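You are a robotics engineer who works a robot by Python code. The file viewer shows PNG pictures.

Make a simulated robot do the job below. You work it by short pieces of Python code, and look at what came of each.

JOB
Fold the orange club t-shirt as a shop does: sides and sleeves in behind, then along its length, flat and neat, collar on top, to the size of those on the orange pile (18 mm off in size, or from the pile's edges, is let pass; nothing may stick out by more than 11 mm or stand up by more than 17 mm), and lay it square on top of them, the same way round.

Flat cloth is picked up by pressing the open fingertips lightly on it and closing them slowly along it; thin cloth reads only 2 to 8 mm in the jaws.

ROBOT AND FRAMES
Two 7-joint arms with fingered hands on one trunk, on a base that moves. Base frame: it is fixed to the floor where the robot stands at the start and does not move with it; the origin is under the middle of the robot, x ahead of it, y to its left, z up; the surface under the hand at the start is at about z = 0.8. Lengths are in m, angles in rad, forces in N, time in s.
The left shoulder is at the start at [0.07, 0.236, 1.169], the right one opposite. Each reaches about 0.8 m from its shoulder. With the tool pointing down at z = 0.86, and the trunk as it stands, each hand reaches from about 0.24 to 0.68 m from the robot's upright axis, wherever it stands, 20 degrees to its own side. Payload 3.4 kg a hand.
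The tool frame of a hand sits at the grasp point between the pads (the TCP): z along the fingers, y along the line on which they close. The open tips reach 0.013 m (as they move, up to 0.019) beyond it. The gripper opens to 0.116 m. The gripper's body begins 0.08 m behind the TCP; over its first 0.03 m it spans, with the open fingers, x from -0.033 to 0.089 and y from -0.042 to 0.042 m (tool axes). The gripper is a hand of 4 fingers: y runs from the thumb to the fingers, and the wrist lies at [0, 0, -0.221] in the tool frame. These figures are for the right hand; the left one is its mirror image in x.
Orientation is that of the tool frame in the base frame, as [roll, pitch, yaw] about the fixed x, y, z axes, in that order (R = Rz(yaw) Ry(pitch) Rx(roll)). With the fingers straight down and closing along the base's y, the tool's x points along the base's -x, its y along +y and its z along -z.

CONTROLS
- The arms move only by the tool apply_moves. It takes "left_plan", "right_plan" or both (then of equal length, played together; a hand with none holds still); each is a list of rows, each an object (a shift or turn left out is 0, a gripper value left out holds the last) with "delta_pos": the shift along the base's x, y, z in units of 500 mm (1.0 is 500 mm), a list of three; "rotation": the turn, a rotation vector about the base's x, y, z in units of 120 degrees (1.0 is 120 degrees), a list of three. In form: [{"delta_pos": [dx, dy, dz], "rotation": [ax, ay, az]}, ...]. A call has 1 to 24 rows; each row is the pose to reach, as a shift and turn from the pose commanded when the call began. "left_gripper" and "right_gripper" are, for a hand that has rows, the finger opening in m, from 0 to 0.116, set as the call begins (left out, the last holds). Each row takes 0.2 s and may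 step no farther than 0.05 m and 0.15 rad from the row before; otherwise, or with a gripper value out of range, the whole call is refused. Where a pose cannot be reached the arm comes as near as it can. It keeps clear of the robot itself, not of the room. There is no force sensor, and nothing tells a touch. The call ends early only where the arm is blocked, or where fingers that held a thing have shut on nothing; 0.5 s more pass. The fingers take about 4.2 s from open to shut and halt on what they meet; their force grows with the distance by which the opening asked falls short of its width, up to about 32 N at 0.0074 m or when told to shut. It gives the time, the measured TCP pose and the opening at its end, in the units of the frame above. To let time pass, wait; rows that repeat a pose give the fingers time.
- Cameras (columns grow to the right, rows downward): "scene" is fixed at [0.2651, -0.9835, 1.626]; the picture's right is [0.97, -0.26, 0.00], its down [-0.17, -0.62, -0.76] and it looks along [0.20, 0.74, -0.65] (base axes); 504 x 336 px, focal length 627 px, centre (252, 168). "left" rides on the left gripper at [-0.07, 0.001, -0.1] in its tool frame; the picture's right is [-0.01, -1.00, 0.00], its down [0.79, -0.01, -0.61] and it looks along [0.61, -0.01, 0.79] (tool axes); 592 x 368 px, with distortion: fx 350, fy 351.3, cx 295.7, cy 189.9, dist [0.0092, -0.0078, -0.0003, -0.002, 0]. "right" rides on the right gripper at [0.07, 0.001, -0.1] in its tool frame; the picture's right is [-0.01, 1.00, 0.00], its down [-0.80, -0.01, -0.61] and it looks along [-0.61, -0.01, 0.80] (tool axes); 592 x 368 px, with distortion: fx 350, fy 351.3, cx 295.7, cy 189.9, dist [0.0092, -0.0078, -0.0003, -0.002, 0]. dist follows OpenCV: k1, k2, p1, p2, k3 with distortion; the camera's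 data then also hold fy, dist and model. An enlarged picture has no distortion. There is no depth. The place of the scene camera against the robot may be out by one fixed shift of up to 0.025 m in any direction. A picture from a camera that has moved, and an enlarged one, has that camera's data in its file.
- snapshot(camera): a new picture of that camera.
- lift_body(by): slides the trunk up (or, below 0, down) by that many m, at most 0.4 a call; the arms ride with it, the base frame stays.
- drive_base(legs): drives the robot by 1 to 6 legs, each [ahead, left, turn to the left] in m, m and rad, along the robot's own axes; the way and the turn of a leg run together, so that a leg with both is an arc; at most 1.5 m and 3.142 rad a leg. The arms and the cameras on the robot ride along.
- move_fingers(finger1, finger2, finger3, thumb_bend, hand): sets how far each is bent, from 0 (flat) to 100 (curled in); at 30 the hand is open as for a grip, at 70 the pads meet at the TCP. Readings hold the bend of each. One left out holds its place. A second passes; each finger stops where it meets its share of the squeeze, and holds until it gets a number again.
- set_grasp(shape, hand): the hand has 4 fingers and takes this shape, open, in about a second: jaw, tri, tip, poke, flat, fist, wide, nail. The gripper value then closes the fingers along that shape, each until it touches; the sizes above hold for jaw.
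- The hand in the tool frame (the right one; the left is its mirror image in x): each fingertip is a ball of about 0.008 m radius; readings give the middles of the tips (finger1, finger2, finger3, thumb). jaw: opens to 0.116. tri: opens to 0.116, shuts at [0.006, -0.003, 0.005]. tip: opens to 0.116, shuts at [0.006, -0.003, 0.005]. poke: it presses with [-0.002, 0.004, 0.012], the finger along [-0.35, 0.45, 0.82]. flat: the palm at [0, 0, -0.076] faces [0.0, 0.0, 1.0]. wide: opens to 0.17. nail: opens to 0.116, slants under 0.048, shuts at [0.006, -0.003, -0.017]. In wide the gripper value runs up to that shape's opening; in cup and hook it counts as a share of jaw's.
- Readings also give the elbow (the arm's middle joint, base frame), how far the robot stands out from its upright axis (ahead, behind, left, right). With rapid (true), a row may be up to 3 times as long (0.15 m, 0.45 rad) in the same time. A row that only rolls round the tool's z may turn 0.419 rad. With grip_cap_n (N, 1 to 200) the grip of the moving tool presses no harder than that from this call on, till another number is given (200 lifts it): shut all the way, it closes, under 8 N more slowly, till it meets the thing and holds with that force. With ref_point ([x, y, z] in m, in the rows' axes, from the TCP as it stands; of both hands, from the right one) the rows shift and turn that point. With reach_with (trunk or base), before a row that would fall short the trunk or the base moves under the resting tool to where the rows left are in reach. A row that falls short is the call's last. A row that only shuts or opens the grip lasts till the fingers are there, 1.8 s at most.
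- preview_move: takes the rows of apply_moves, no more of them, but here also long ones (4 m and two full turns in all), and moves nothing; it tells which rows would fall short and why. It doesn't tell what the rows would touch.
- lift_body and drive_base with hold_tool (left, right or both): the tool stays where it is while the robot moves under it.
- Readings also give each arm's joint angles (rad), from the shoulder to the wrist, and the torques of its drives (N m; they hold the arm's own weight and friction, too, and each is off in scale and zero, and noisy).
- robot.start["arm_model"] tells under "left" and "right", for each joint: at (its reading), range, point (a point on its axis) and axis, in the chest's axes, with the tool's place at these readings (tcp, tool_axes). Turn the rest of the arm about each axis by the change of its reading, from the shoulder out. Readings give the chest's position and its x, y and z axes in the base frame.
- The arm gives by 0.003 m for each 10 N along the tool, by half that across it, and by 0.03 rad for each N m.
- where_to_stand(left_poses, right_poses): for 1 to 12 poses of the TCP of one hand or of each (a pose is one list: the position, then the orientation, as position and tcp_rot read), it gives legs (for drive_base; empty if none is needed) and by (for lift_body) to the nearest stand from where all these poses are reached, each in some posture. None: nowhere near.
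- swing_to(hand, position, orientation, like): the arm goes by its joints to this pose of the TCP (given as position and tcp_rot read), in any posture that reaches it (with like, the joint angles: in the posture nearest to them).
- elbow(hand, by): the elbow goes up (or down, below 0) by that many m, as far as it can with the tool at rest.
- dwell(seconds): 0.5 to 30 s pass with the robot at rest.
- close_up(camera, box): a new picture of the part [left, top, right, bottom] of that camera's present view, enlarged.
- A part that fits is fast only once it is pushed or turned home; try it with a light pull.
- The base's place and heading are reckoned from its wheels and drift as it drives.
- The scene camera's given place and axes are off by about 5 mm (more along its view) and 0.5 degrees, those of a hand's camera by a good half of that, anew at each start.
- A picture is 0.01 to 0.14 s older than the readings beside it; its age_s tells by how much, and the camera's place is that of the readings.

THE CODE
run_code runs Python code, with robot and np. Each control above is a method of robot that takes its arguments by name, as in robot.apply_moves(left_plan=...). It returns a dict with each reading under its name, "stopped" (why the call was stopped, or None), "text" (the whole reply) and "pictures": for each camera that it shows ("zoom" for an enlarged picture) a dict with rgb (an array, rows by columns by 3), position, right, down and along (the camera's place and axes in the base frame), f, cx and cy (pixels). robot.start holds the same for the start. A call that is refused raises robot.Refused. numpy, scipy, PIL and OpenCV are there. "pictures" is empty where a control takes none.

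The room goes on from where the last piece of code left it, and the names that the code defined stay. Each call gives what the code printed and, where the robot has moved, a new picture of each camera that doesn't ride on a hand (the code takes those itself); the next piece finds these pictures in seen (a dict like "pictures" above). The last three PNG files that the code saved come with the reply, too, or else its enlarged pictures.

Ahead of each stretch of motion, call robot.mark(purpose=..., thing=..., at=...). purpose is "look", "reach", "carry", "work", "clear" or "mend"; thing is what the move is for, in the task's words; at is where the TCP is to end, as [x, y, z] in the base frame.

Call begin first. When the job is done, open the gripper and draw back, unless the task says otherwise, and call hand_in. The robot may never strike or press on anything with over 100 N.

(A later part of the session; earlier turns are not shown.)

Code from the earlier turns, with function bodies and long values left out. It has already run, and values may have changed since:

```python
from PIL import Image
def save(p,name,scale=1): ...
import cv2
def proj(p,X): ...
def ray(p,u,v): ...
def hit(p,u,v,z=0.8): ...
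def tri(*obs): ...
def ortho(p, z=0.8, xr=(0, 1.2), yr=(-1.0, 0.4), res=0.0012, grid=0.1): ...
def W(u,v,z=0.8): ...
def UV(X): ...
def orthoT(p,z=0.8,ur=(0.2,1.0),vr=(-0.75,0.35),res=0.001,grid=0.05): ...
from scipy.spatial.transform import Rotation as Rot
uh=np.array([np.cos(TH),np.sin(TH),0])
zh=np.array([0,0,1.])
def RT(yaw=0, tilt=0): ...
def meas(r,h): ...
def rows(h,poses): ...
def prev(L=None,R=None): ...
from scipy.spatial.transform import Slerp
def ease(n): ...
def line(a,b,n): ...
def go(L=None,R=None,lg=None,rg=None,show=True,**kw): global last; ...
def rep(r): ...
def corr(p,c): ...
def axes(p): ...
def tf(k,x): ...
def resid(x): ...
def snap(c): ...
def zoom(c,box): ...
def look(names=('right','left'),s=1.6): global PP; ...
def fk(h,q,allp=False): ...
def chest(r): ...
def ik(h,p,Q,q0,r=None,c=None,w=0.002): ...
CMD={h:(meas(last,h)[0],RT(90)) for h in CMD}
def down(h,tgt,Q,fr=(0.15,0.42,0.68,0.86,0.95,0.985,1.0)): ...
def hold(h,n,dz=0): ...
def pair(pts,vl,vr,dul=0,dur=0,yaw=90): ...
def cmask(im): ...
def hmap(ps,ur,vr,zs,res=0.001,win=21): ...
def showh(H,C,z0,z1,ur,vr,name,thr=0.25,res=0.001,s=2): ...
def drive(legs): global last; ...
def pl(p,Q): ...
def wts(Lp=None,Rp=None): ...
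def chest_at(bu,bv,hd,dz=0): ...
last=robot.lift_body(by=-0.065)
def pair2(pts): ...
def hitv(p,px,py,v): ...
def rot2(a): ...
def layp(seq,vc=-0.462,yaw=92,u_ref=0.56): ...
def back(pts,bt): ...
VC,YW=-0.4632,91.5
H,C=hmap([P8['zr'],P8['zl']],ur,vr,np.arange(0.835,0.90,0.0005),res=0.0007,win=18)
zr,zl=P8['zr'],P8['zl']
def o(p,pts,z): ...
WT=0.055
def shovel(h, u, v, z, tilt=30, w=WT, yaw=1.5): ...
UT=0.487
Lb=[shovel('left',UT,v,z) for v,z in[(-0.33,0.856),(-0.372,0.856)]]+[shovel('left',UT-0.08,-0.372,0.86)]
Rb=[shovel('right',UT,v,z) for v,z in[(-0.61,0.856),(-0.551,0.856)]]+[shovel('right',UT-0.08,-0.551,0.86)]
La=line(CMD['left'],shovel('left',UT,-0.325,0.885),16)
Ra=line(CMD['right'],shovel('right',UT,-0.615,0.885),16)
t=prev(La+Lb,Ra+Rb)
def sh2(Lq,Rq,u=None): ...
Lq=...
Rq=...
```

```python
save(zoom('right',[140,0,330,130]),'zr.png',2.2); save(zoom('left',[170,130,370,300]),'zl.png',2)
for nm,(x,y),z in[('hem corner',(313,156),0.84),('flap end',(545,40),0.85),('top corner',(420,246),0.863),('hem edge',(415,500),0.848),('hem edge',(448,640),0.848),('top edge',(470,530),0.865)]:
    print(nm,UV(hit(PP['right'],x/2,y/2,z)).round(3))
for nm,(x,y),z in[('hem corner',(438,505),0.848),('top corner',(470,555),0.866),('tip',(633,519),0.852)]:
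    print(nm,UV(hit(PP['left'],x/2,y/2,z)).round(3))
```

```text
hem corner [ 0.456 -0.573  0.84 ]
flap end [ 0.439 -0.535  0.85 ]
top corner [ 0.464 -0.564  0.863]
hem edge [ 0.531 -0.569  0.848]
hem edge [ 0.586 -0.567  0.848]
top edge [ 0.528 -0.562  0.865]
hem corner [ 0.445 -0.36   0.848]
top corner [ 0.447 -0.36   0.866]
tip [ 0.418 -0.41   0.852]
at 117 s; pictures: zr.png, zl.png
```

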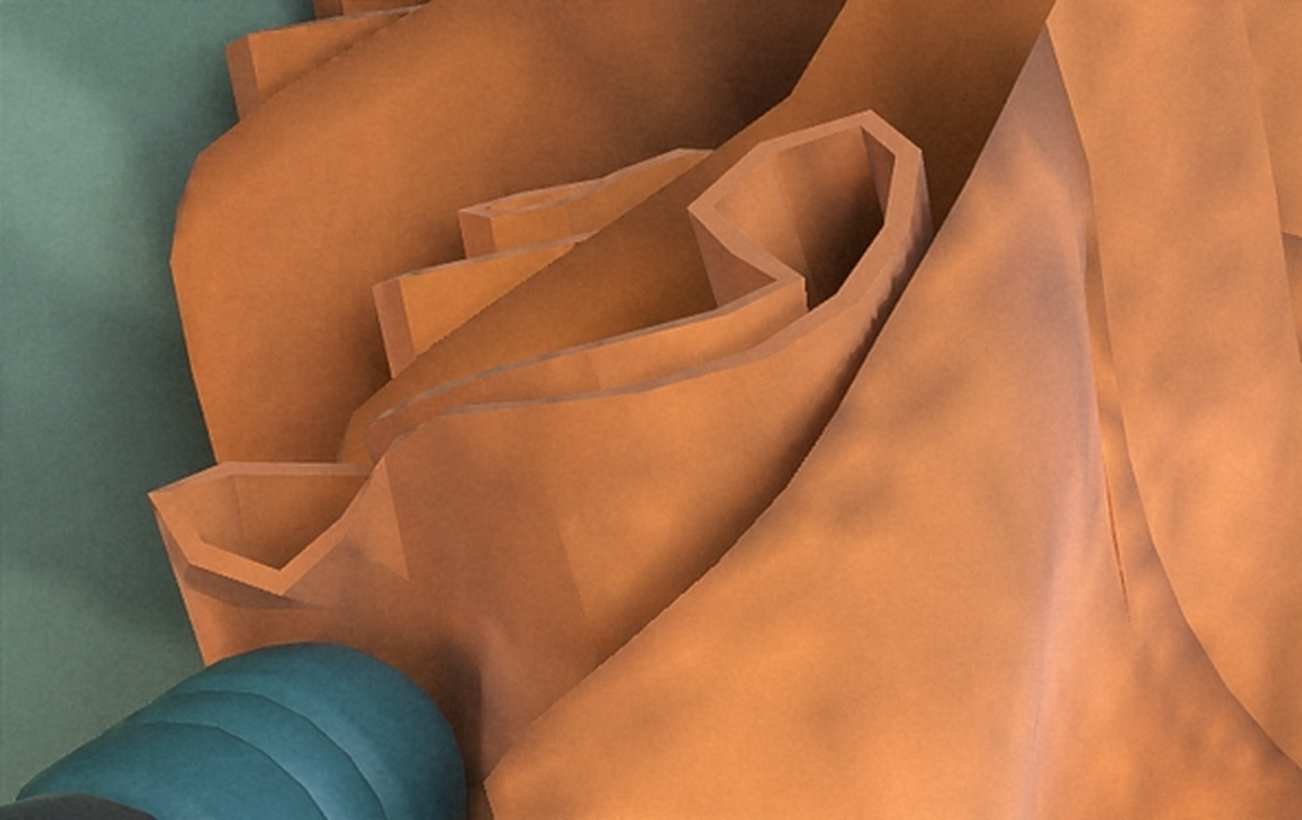

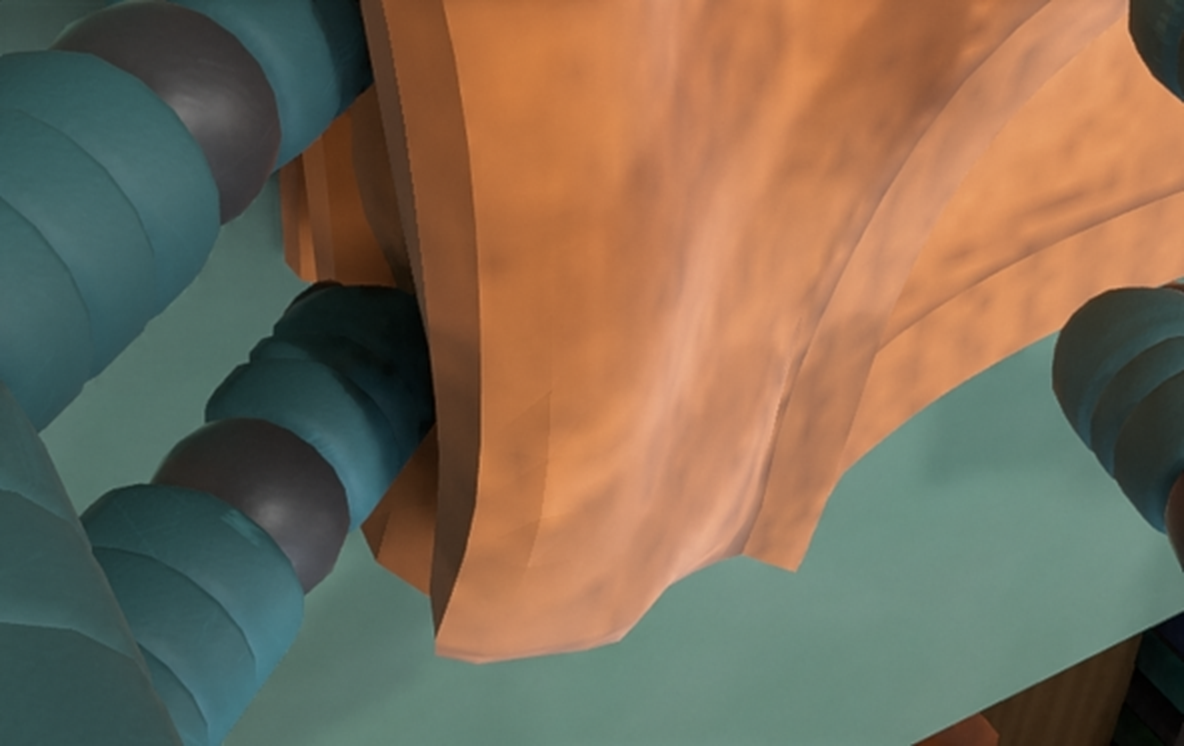

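```python
Lq=[(-0.362,0.8535),(-0.366,0.854),(-0.370,0.854),(-0.373,0.854),(-0.375,0.854)]
Rq=[(-0.567,0.8525),(-0.562,0.853),(-0.557,0.853),(-0.553,0.853),(-0.550,0.853)]
go(*sh2(Lq,Rq)); look(s=2)
```

```text
t 118.1 chest z 1.1043
left uvz [ 0.4871 -0.4032  0.8751] err mm [-0.6  0.4 -0.3] deg 0.36 w 0.0546 bend [51.0, 51.0, 51.0, 51.0]
   tips [[-19.4, 36.0, 4.6], [19.7, 35.0, 5.1], [18.8, -34.6, 5.1], [-19.1, -35.4, 5.2]] tip z [0.8532 0.8534 0.8879 0.8881]
   q [1.82, 0.431, -1.923, 1.99, -1.599, 0.752, 0.278] tau [13.13, 0.85, 8.69, 0.65, 0.14, -0.73, -0.17] elbow [ 5.030e-01 -1.000e-03  1.159e+00]
right uvz [ 0.4859 -0.5212  0.8743] err mm [-0.3  0.1 -0.1] deg 0.4 w 0.0548 bend [51.0, 51.0, 51.0, 51.0]
   tips [[18.2, 34.6, 4.4], [-19.2, 35.6, 4.5], [-19.1, -36.5, 3.5], [19.0, -35.5, 4.4]] tip z [0.8876 0.888  0.8532 0.8529]
   q [1.957, 1.054, -2.149, 1.857, -0.937, 1.1, 1.841] tau [9.91, -3.01, 6.64, -0.94, 0.43, -0.04, -0.13] elbow [ 0.214 -0.742  1.149]
at 119 s; pictures: scene, right.png, left.png
```

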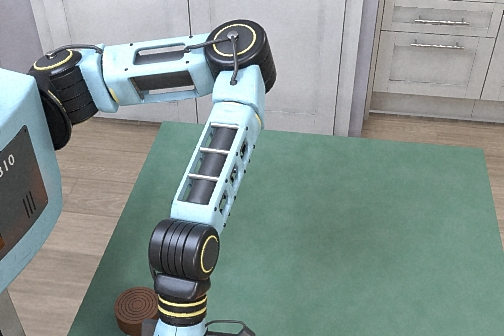

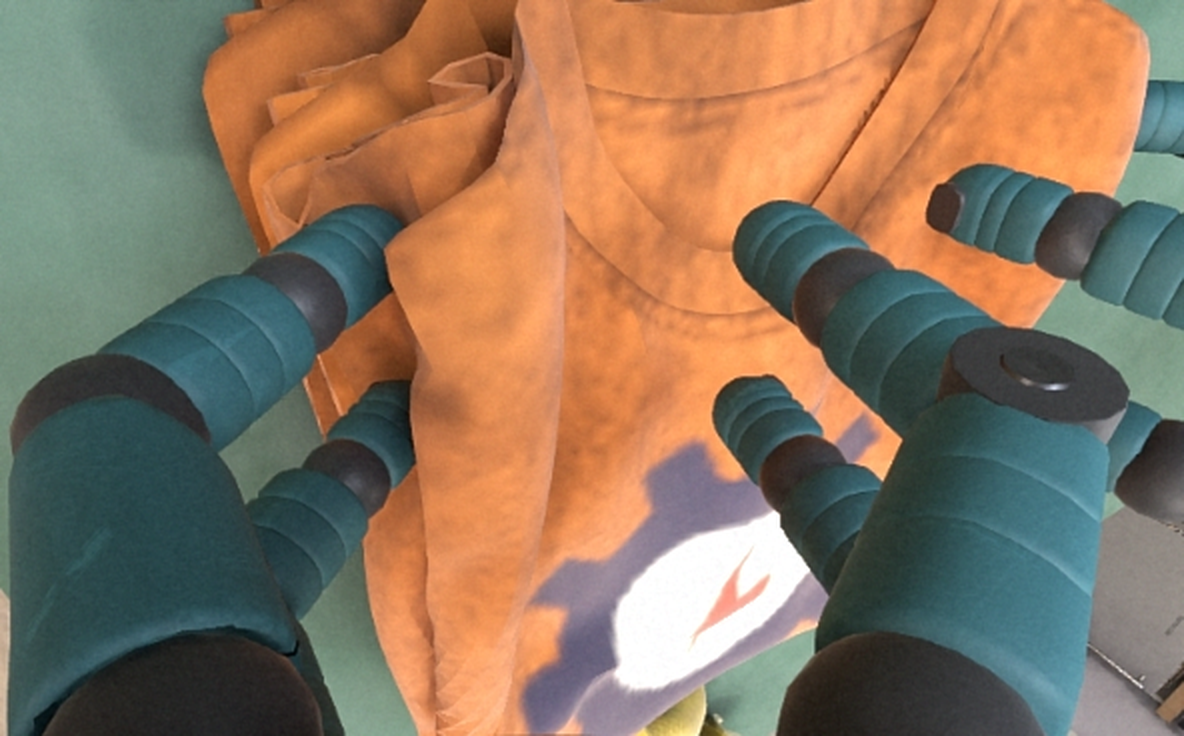

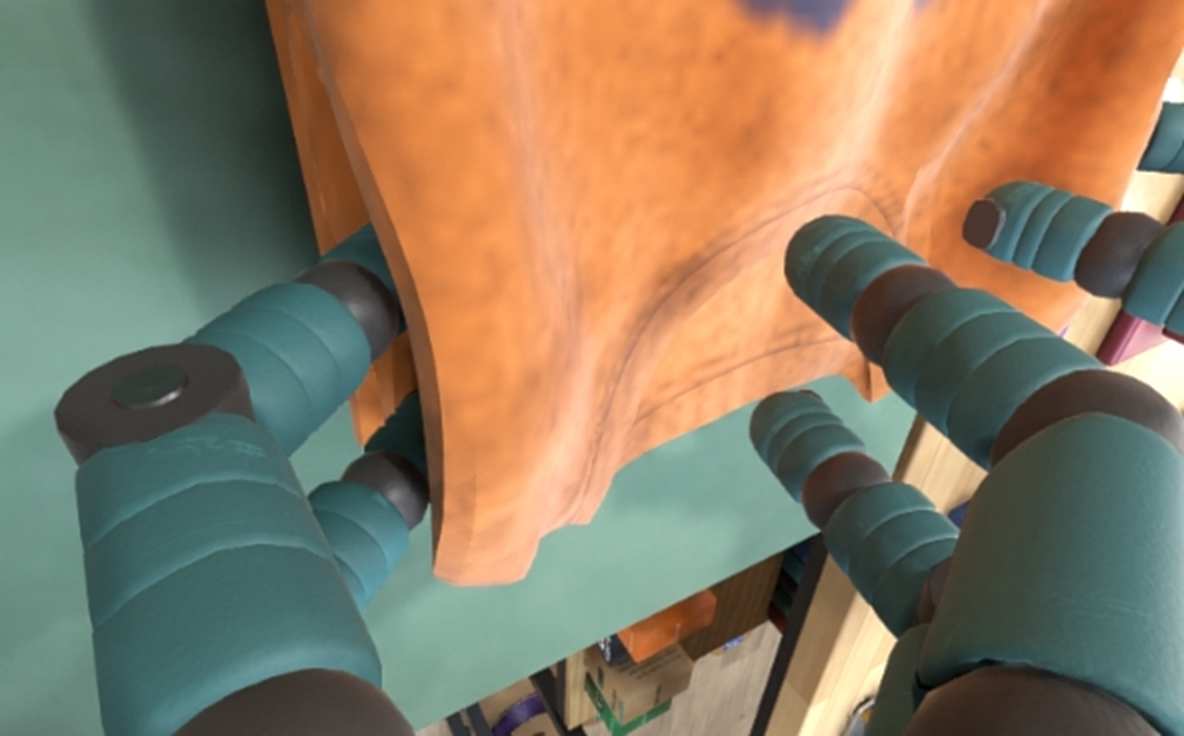

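```python
robot.mark(purpose="clear",thing="orange club t-shirt on the pile",at=[float(a) for a in shovel('right',0.405,-0.558,0.86)[0]])
us=[0.486,0.481,0.471,0.458,0.445,0.432,0.420,0.411,0.406]; zz=[0.8555,0.857,0.857,0.857,0.857,0.857,0.857,0.858,0.859]
Lx=[shovel('left',u,-0.375+0.005*i/8,z+0.0005) for i,(u,z) in enumerate(zip(us,zz))]; Rx=[shovel('right',u,-0.550-0.007*i/8,z) for i,(u,z) in enumerate(zip(us,zz))]
t=prev(Lx,Rx); print(t[:200])
if t.startswith('every'): go(Lx,Rx); look(s=2)
```

```text
every row is in reach
left fingertips at the last pose, as now bent (base frame): [[0.237, -0.51, 0.858], [0.202, -0.497, 0.859], [0.179, -0.553, 0.893], [0.214, -0.567, 0.893]]
right fingertips at th
t 121.5 chest z 1.1045
left uvz [ 0.4063 -0.3988  0.8805] err mm [-0.4 -0.2 -0.4] deg 0.36 w 0.0546 bend [51.0, 51.0, 51.0, 51.0]
   tips [[-19.4, 36.0, 4.6], [18.8, 36.5, 4.0], [18.8, -34.6, 5.1], [-19.1, -35.4, 5.2]] tip z [0.8586 0.859  0.8933 0.8935]
   q [1.874, 0.372, -1.911, 2.218, -1.805, 0.78, 0.663] tau [11.5, 1.08, 8.01, 0.5, -0.04, -0.59, -0.17] elbow [ 0.501 -0.017  1.174]
right uvz [ 0.4047 -0.5286  0.88  ] err mm [-0.6 -0.2 -0.4] deg 0.29 w 0.0547 bend [51.0, 51.0, 51.0, 51.0]
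   tips [[18.2, 34.6, 4.4], [-19.2, 35.6, 4.5], [-19.1, -35.5, 3.9], [19.0, -35.5, 4.4]] tip z [0.8933 0.8937 0.859  0.8586]
   q [2.047, 1.379, -2.182, 2.169, -1.091, 1.183, 1.93] tau [6.87, -3.79, 6.39, -0.86, 0.44, 0.06, -0.17] elbow [ 0.132 -0.761  1.124]
at 121 s; pictures: scene, right.png, left.png
```

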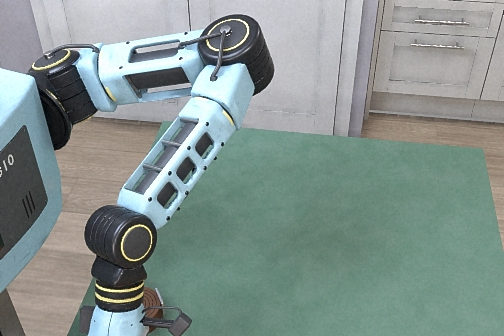

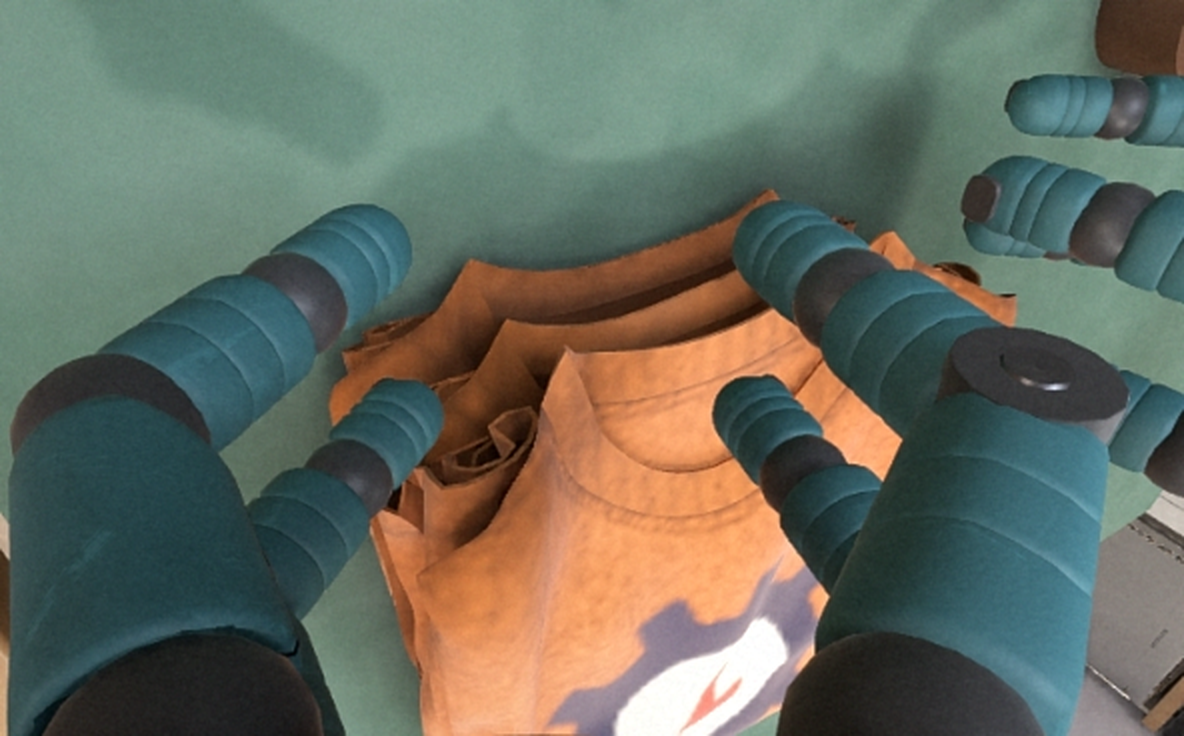

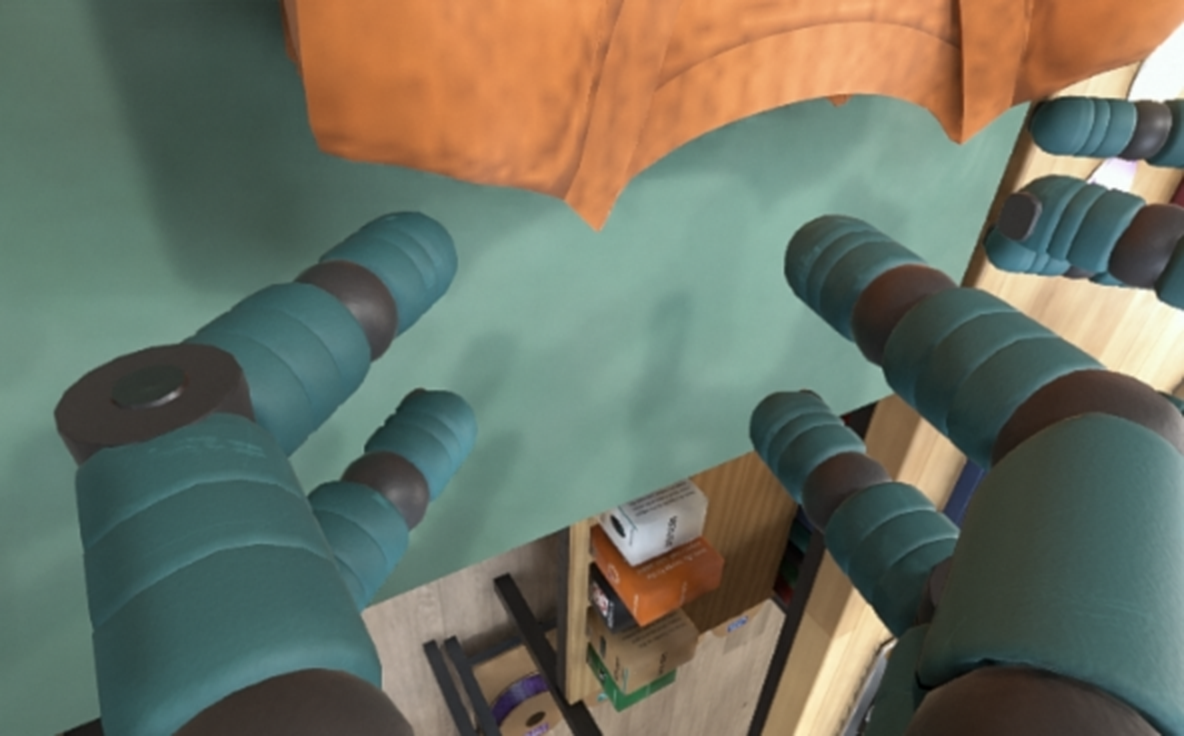

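```python
def arc(a,b,n,zpow=0.55):
    s=Slerp([0,1],Rot.concatenate([a[1],b[1]])); out=[]
    for t in ease(n):
        t=min(t,1); p=a[0]+(b[0]-a[0])*t**1.3; p[2]=a[0][2]+(b[0][2]-a[0][2])*(1-(1-t)**2); out.append((p,s(t)))
    return out
INS=pair2([(0.55,VC,1.04,YW,0,0.1135)])
robot.mark(purpose="clear",thing="orange club t-shirt on the pile",at=[float(a) for a in INS[1][0][0]])
La=arc(CMD['left'],INS[0][0],16); Ra=arc(CMD['right'],INS[1][0],16)
t=prev(La,Ra); print(t[:200])
def inspect():
    global zr,zl,H,C
    zr=zoom('right',[125,15,465,265]); zl=zoom('left',[135,20,475,265])
    ur,vr=(0.39,0.70),(-0.60,-0.33)
    H,C=hmap([zr,zl],ur,vr,np.arange(0.835,0.90,0.0005),res=0.0007,win=18)
    im=cv2.applyColorMap((np.clip((H-0.845)/(0.04),0,1)*255).astype(np.uint8),cv2.COLORMAP_JET)[...,::-1].copy(); im[C<0.3]=60
    im=cv2.resize(im,None,fx=2.2,fy=2.2,interpolation=cv2.INTER_NEAREST)
    for r in range(14,H.shape[0],21):
        for c in range(14,H.shape[1],21):
            if C[r,c]>=0.3: cv2.putText(im,'%d'%round((H[r,c]-0.8)*1000),(int(c*2.2)-8,int(r*2.2)+4),0,0.45,(0,0,0),1)
    for x in np.arange(0.4,0.7,.05): cv2.putText(im,'%.2f'%x,(2,int((ur[1]-x)/0.0007*2.2)),0,0.4,(255,255,255),1)
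    for y in np.arange(-0.6,-0.33,.05): cv2.putText(im,'%.2f'%y,(int((vr[1]-y)/0.0007*2.2),12),0,0.4,(255,255,255),1)
    Image.fromarray(im).save('h.png'); save(zr,'zr.png',2.4); save(zl,'zl.png',2.4)
if t.startswith('every'):
    go(La[:4],Ra[:4],show=False); go(La[4:],Ra[4:],lg=0.116,rg=0.116); look(names=()); inspect()
```

```text
every row is in reach
left fingertips at the last pose, as now bent (base frame): [[0.331, -0.511, 1.035], [0.316, -0.546, 1.036], [0.382, -0.573, 1.034], [0.396, -0.538, 1.034]]
right fingertips at t
t 125.7 chest z 1.1042
left uvz [ 0.5468 -0.3496  1.0397] err mm [-0.2  0.1 -0.3] deg 0.38 w 0.1156 bend [30.0, 30.0, 30.0, 30.0]
   tips [[-19.0, 65.7, 5.0], [18.6, 66.1, 3.8], [18.6, -66.1, 5.1], [-19.1, -66.6, 4.2]] tip z [1.0351 1.0363 1.0342 1.0351]
   q [2.14, 0.218, -1.787, 1.44, -1.009, 1.574, 1.426] tau [14.29, 2.56, 7.46, -0.68, 0.23, -0.17, -0.21] elbow [ 0.469 -0.053  1.246]
right uvz [ 0.5527 -0.5763  1.0396] err mm [-0.3  0.3 -0.4] deg 0.25 w 0.1158 bend [30.0, 30.0, 30.0, 30.0]
   tips [[19.0, 66.3, 4.2], [-18.6, 66.8, 4.8], [-19.2, -66.1, 5.3], [17.5, -65.8, 5.2]] tip z [1.0352 1.0348 1.0345 1.0344]
   q [2.121, 0.735, -1.854, 1.491, -1.18, 1.695, 0.457] tau [11.7, -2.43, 6.5, -2.59, 0.07, 0.28, -0.18] elbow [ 0.272 -0.691  1.213]
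at 126 s; pictures: scene, h.png, zr.png, zl.png
```

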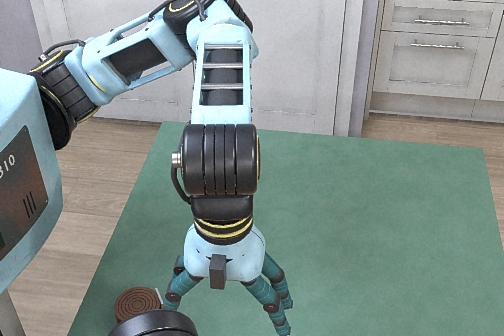

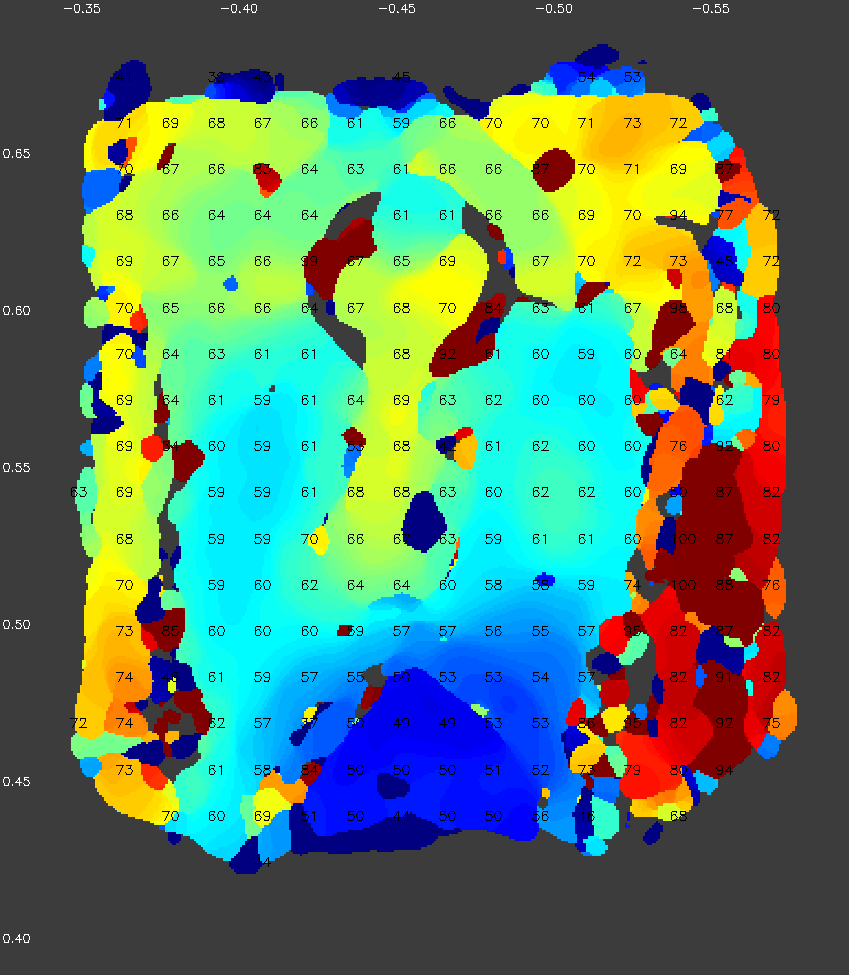

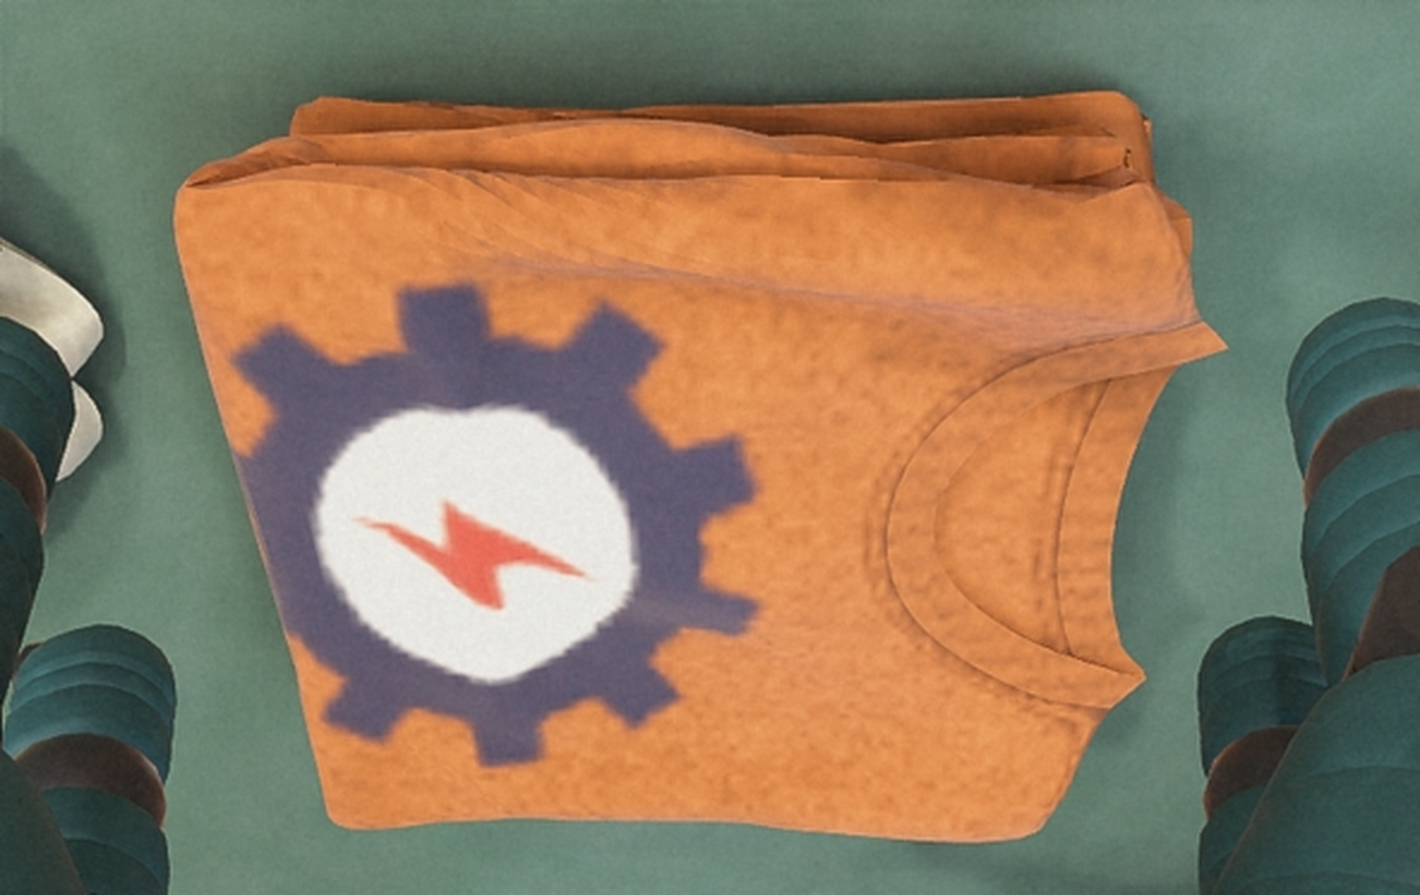

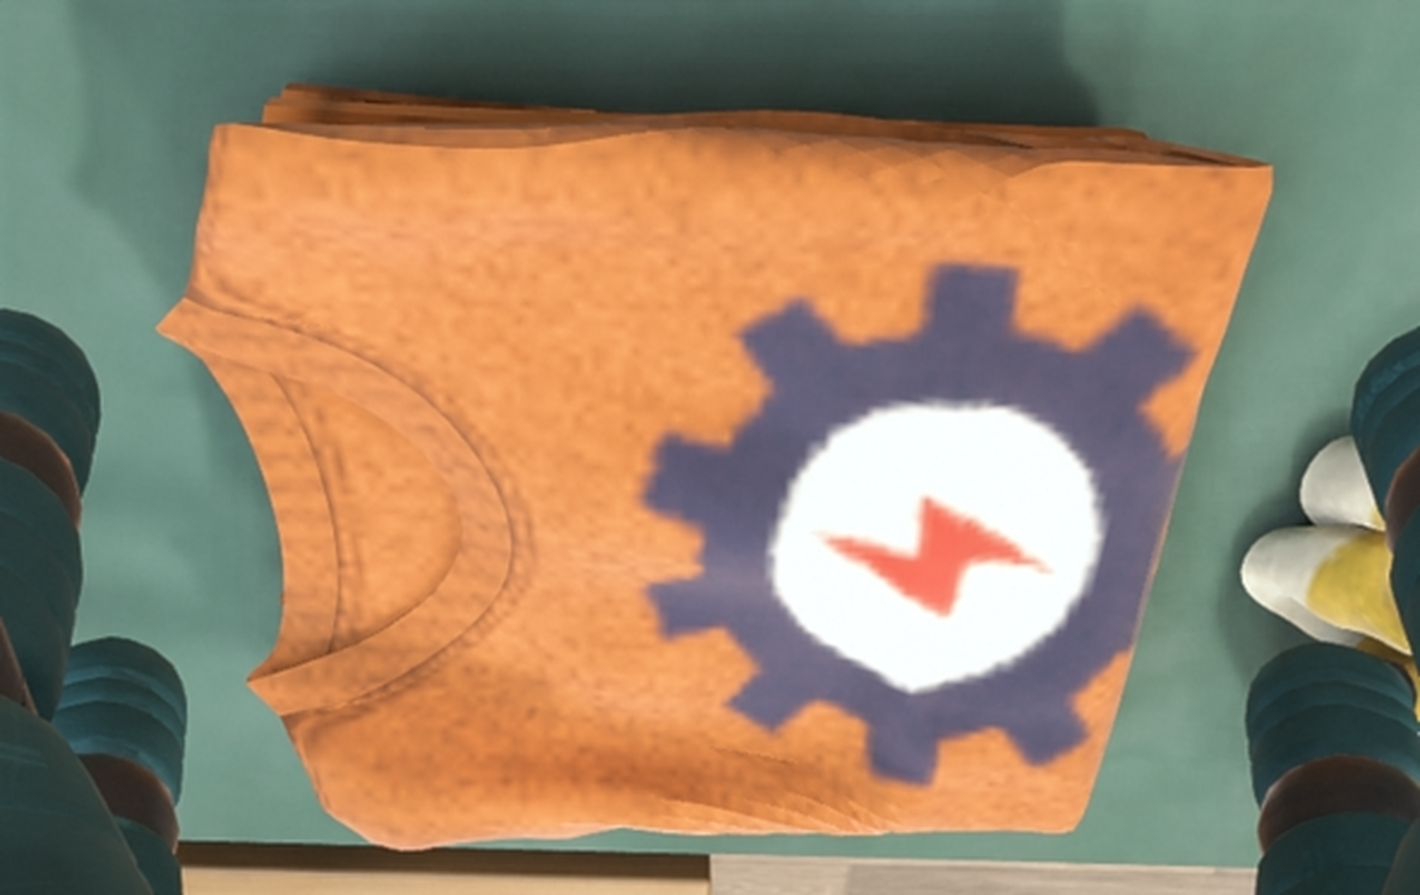

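```python
P10=dict(PP); P10['zr']=zr; P10['zl']=zl
print('R hem layer',o(zr,[(1100,192),(1000,183),(900,162),(800,141),(650,120),(500,126),(400,134),(275,141)],0.850))
print('R top layer',o(zr,[(1145,181),(1050,194),(950,184),(750,178),(600,176),(450,171),(300,166),(180,190)],0.868))
print('R pile low',o(zr,[(320,97),(600,106),(900,102),(1120,92)],0.815),'pile top',o(zr,[(880,143),(1100,135)],0.833))
print('L hem layer',o(zl,[(600,116),(760,110),(900,120),(1050,135),(1150,141)],0.848))
print('L top layer',o(zl,[(216,124),(350,126),(500,127),(680,127),(900,140),(1100,163),(1273,166)],0.865))
print('L pile low',o(zl,[(288,84),(600,110),(1135,129)],0.812))
Image.fromarray(np.hstack([orthoT(zl,0.862,(0.39,0.70),(-0.46,-0.32),0.0004,0.02),orthoT(zr,0.862,(0.39,0.70),(-0.62,-0.46),0.0004,0.02)])).save('a.png')
save(zoom('right',[290,30,450,140]),'zr2.png',2.2)
# silhouette of the right ridge from the left camera: height if it lies at given v
for px in[(400,850),(500,838),(620,828),(800,833),(1070,832)]:
    print(px,[hitv(zl,px[0]/2.4,px[1]/2.4,v).round(3).tolist() for v in(-0.545,-0.555)])
```

```text
R hem layer [[0.461, -0.552], [0.484, -0.554], [0.508, -0.558], [0.531, -0.562], [0.564, -0.566], [0.598, -0.564], [0.62, -0.562], [0.649, -0.56]]
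R top layer [[0.457, -0.561], [0.477, -0.558], [0.499, -0.559], [0.542, -0.56], [0.574, -0.56], [0.606, -0.56], [0.638, -0.561], [0.665, -0.555]]
R pile low [[0.647, -0.56], [0.578, -0.56], [0.504, -0.562], [0.45, -0.565]] pile top [[0.51, -0.557], [0.459, -0.56]]
L hem layer [[0.525, -0.36], [0.56, -0.358], [0.59, -0.359], [0.624, -0.361], [0.646, -0.361]]
L top layer [[0.447, -0.36], [0.474, -0.36], [0.505, -0.359], [0.542, -0.357], [0.588, -0.358], [0.631, -0.361], [0.667, -0.361]]
L pile low [[0.448, -0.366], [0.523, -0.369], [0.655, -0.369]]
(400, 850) [[0.473, -0.545, 0.894], [0.47, -0.555, 0.884]]
(500, 838) [[0.499, -0.545, 0.888], [0.498, -0.555, 0.879]]
(620, 828) [[0.533, -0.545, 0.883], [0.532, -0.555, 0.874]]
(800, 833) [[0.584, -0.545, 0.883], [0.585, -0.555, 0.874]]
(1070, 832) [[0.661, -0.545, 0.88], [0.666, -0.555, 0.87]]
at 126 s; pictures: a.png, zr2.png
```

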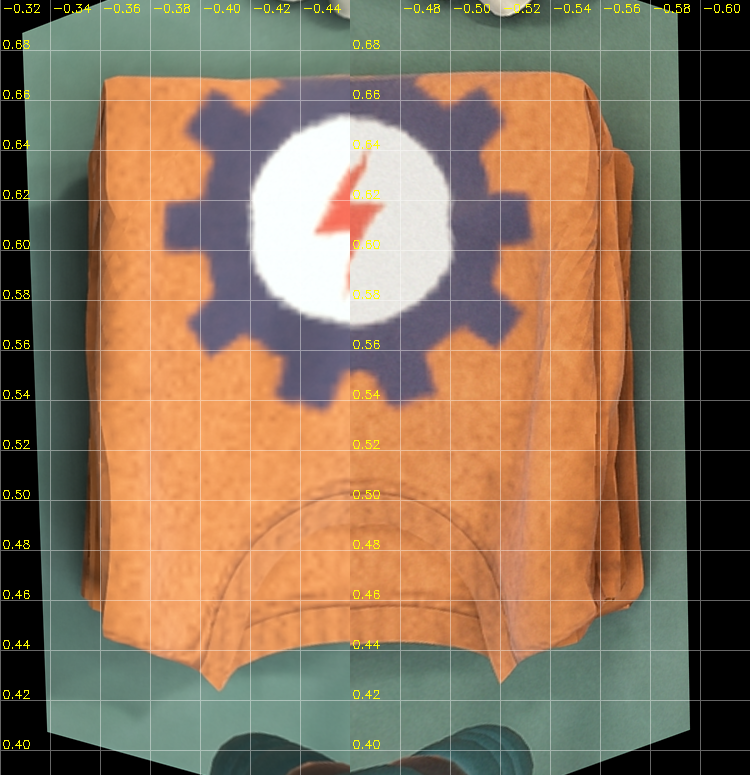

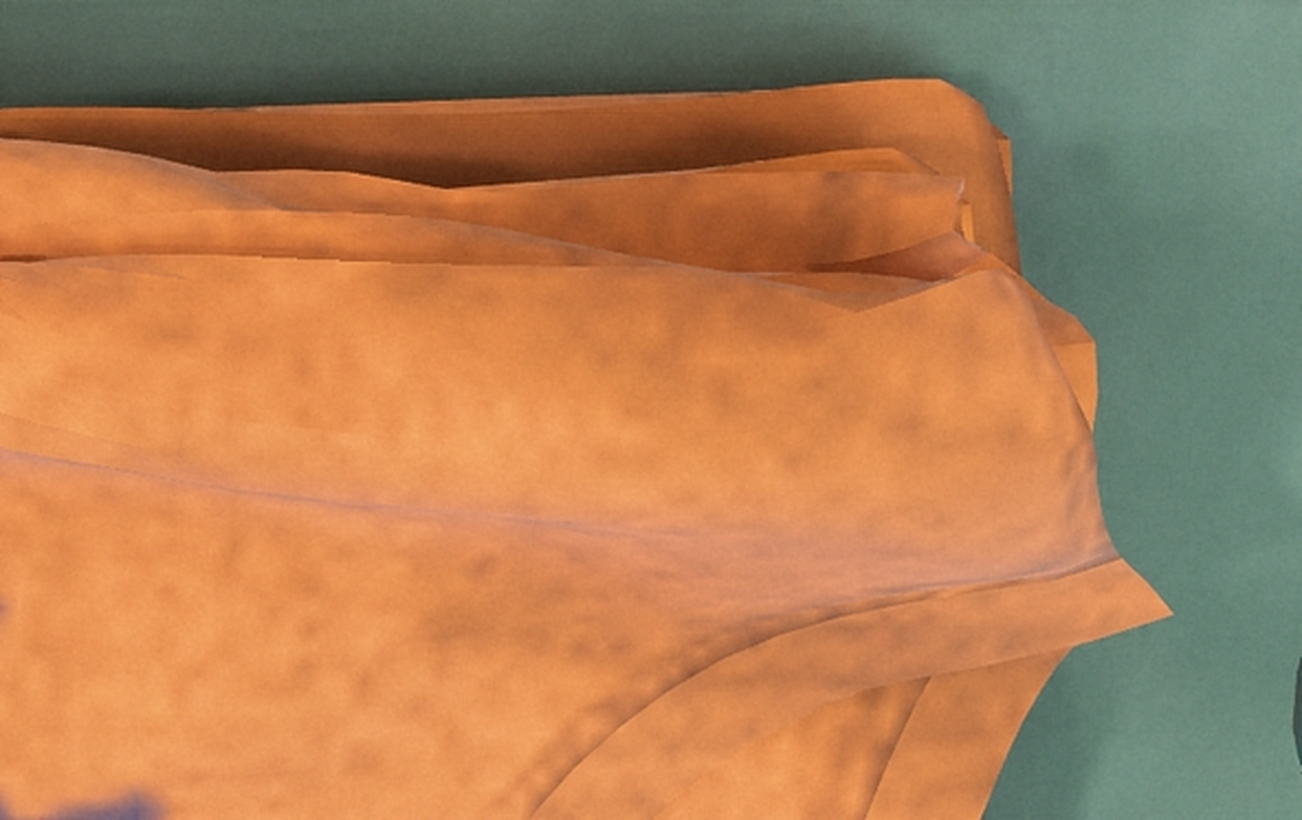

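```python
Qp=RT(YW); UP=0.482
robot.mark(purpose="mend",thing="orange club t-shirt, pat the right shoulder flat",at=[float(a) for a in W(UP,-0.564,0.864)])
Ra=line(CMD['right'],(W(UP,-0.558,0.925),Qp),12)
Rb=[(W(UP,v,z),Qp) for v,z in[(-0.558,0.912),(-0.558,0.90),(-0.559,0.89),(-0.560,0.882),(-0.562,0.875),(-0.563,0.869),(-0.564,0.866),(-0.564,0.8645)]]
w=np.cumsum(np.r_[0.4,0.8,np.ones(10)]); w/=w[-1]; p0=CMD['right'][0]; p1=W(UP,-0.558,0.925)
Ra=[(p0+(p1-p0)*f,Qp) for f in w]
t=prev(None,Ra+Rb); print(t[:100])
if t.startswith('every'):
    go(R=Ra+Rb,rg=0.028); look(s=2,names=('right',)); save(zoom('left',[135,120,475,368]),'zl.png',2)
```

```text
every row is in reach
right fingertips at the last pose, as now bent (base frame): [[0.143, -0.703, 
t 130.1 chest z 1.106
left uvz [ 0.5466 -0.3497  1.0398] err mm [-0.4  0.  -0.2] deg 0.33 w 0.1156 bend [30.0, 30.0, 30.0, 30.0]
   tips [[-19.0, 65.7, 5.0], [18.6, 66.1, 3.8], [18.6, -66.1, 5.1], [-19.1, -66.6, 4.2]] tip z [1.0352 1.0364 1.0343 1.0352]
   q [2.138, 0.22, -1.789, 1.442, -1.011, 1.569, 1.426] tau [14.32, 2.53, 7.62, -0.94, 0.24, -0.21, -0.19] elbow [ 0.47  -0.052  1.247]
right uvz [ 0.4811 -0.5639  0.865 ] err mm [-0.9  0.1  0.5] deg 0.3 w 0.0277 bend [60.0, 61.0, 61.0, 60.0]
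   tips [[18.6, 21.6, 5.2], [-19.4, 22.1, 4.8], [-19.0, -21.0, 5.6], [19.3, -21.2, 5.2]] tip z [0.8597 0.8603 0.8595 0.8597]
   q [1.908, 0.986, -2.018, 1.984, -1.464, 1.344, 0.681] tau [9.78, -1.38, 6.11, -1.25, -0.06, 0.23, -0.18] elbow [ 0.234 -0.734  1.151]
at 130 s; pictures: scene, right.png, zl.png
```

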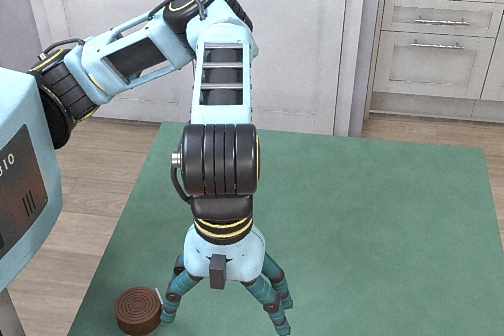

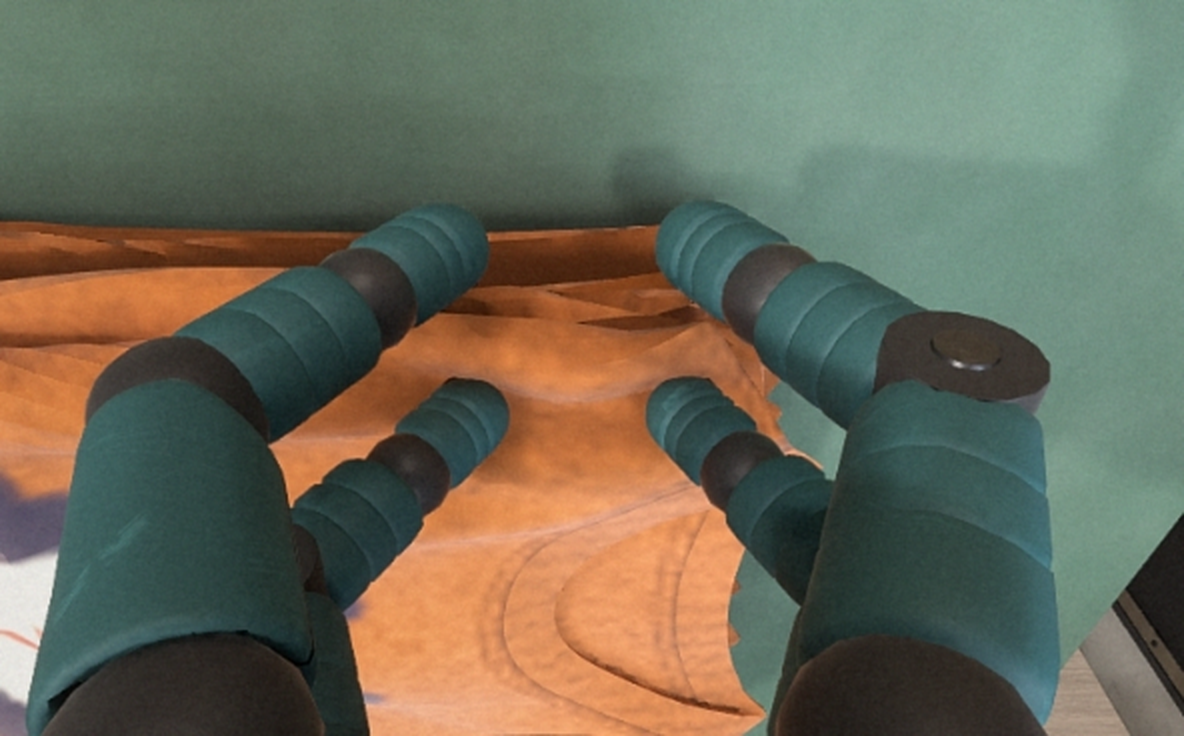

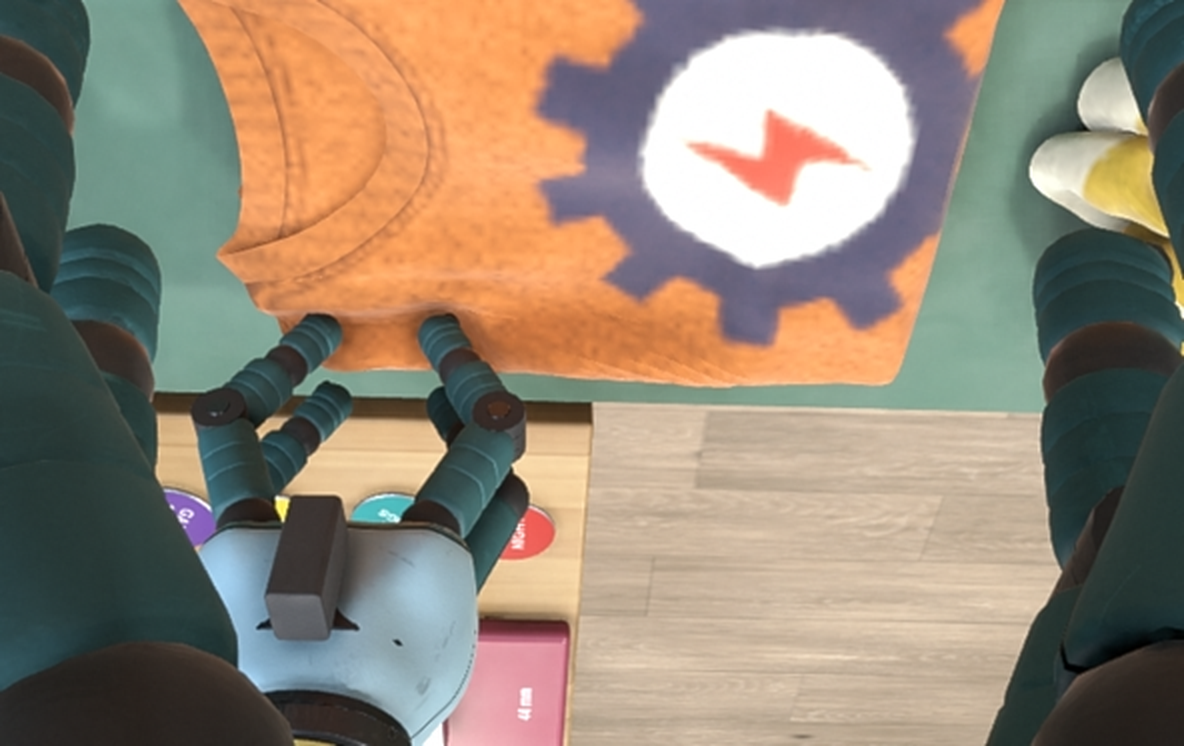

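```python
robot.mark(purpose="clear",thing="orange club t-shirt on the pile",at=[float(a) for a in INS[1][0][0]])
Rb=[(W(UP,-0.564,z),Qp) for z in(0.868,0.876,0.888,0.903)]
p0=Rb[-1][0]; p1=INS[1][0][0]
Rc=[(p0+(p1-p0)*np.array([f**1.4,f**1.4,f]),Qp) for f in(0.15,0.32,0.5,0.67,0.82,0.93,0.985,1.0)]
go(R=Rb,show=False); go(R=Rc+[Rc[-1]]*3,rg=0.116); look(names=()); inspect()
for px in[(400,840),(500,838)]:
    print(px,[hitv(zl,px[0]/2.4,px[1]/2.4,v).round(3).tolist() for v in(-0.545,-0.555)])
```

```text
t 134.2 chest z 1.1045
left uvz [ 0.5468 -0.3496  1.0398] err mm [-0.2  0.1 -0.2] deg 0.33 w 0.1156 bend [30.0, 30.0, 30.0, 30.0]
   tips [[-19.0, 65.7, 5.0], [18.6, 66.1, 3.8], [18.6, -66.1, 5.1], [-19.1, -66.6, 4.2]] tip z [1.0352 1.0364 1.0343 1.0352]
   q [2.14, 0.218, -1.787, 1.44, -1.009, 1.573, 1.426] tau [14.32, 2.75, 7.49, -0.95, 0.25, -0.21, -0.18] elbow [ 0.469 -0.053  1.247]
right uvz [ 0.553  -0.5765  1.0401] err mm [0.  0.1 0.1] deg 0.25 w 0.1158 bend [30.0, 30.0, 30.0, 29.0]
   tips [[19.4, 66.6, 4.8], [-19.1, 65.9, 4.2], [-19.5, -65.7, 3.8], [18.3, -66.0, 5.5]] tip z [1.0351 1.0359 1.0365 1.0346]
   q [2.122, 0.733, -1.859, 1.489, -1.176, 1.693, 0.454] tau [11.93, -1.76, 6.15, -2.44, -0.1, 0.06, -0.13] elbow [ 0.271 -0.69   1.214]
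(400, 840) [[0.472, -0.545, 0.89], [0.469, -0.555, 0.881]]
(500, 838) [[0.499, -0.545, 0.888], [0.498, -0.555, 0.879]]
at 134 s; pictures: scene, h.png, zr.png, zl.png
```

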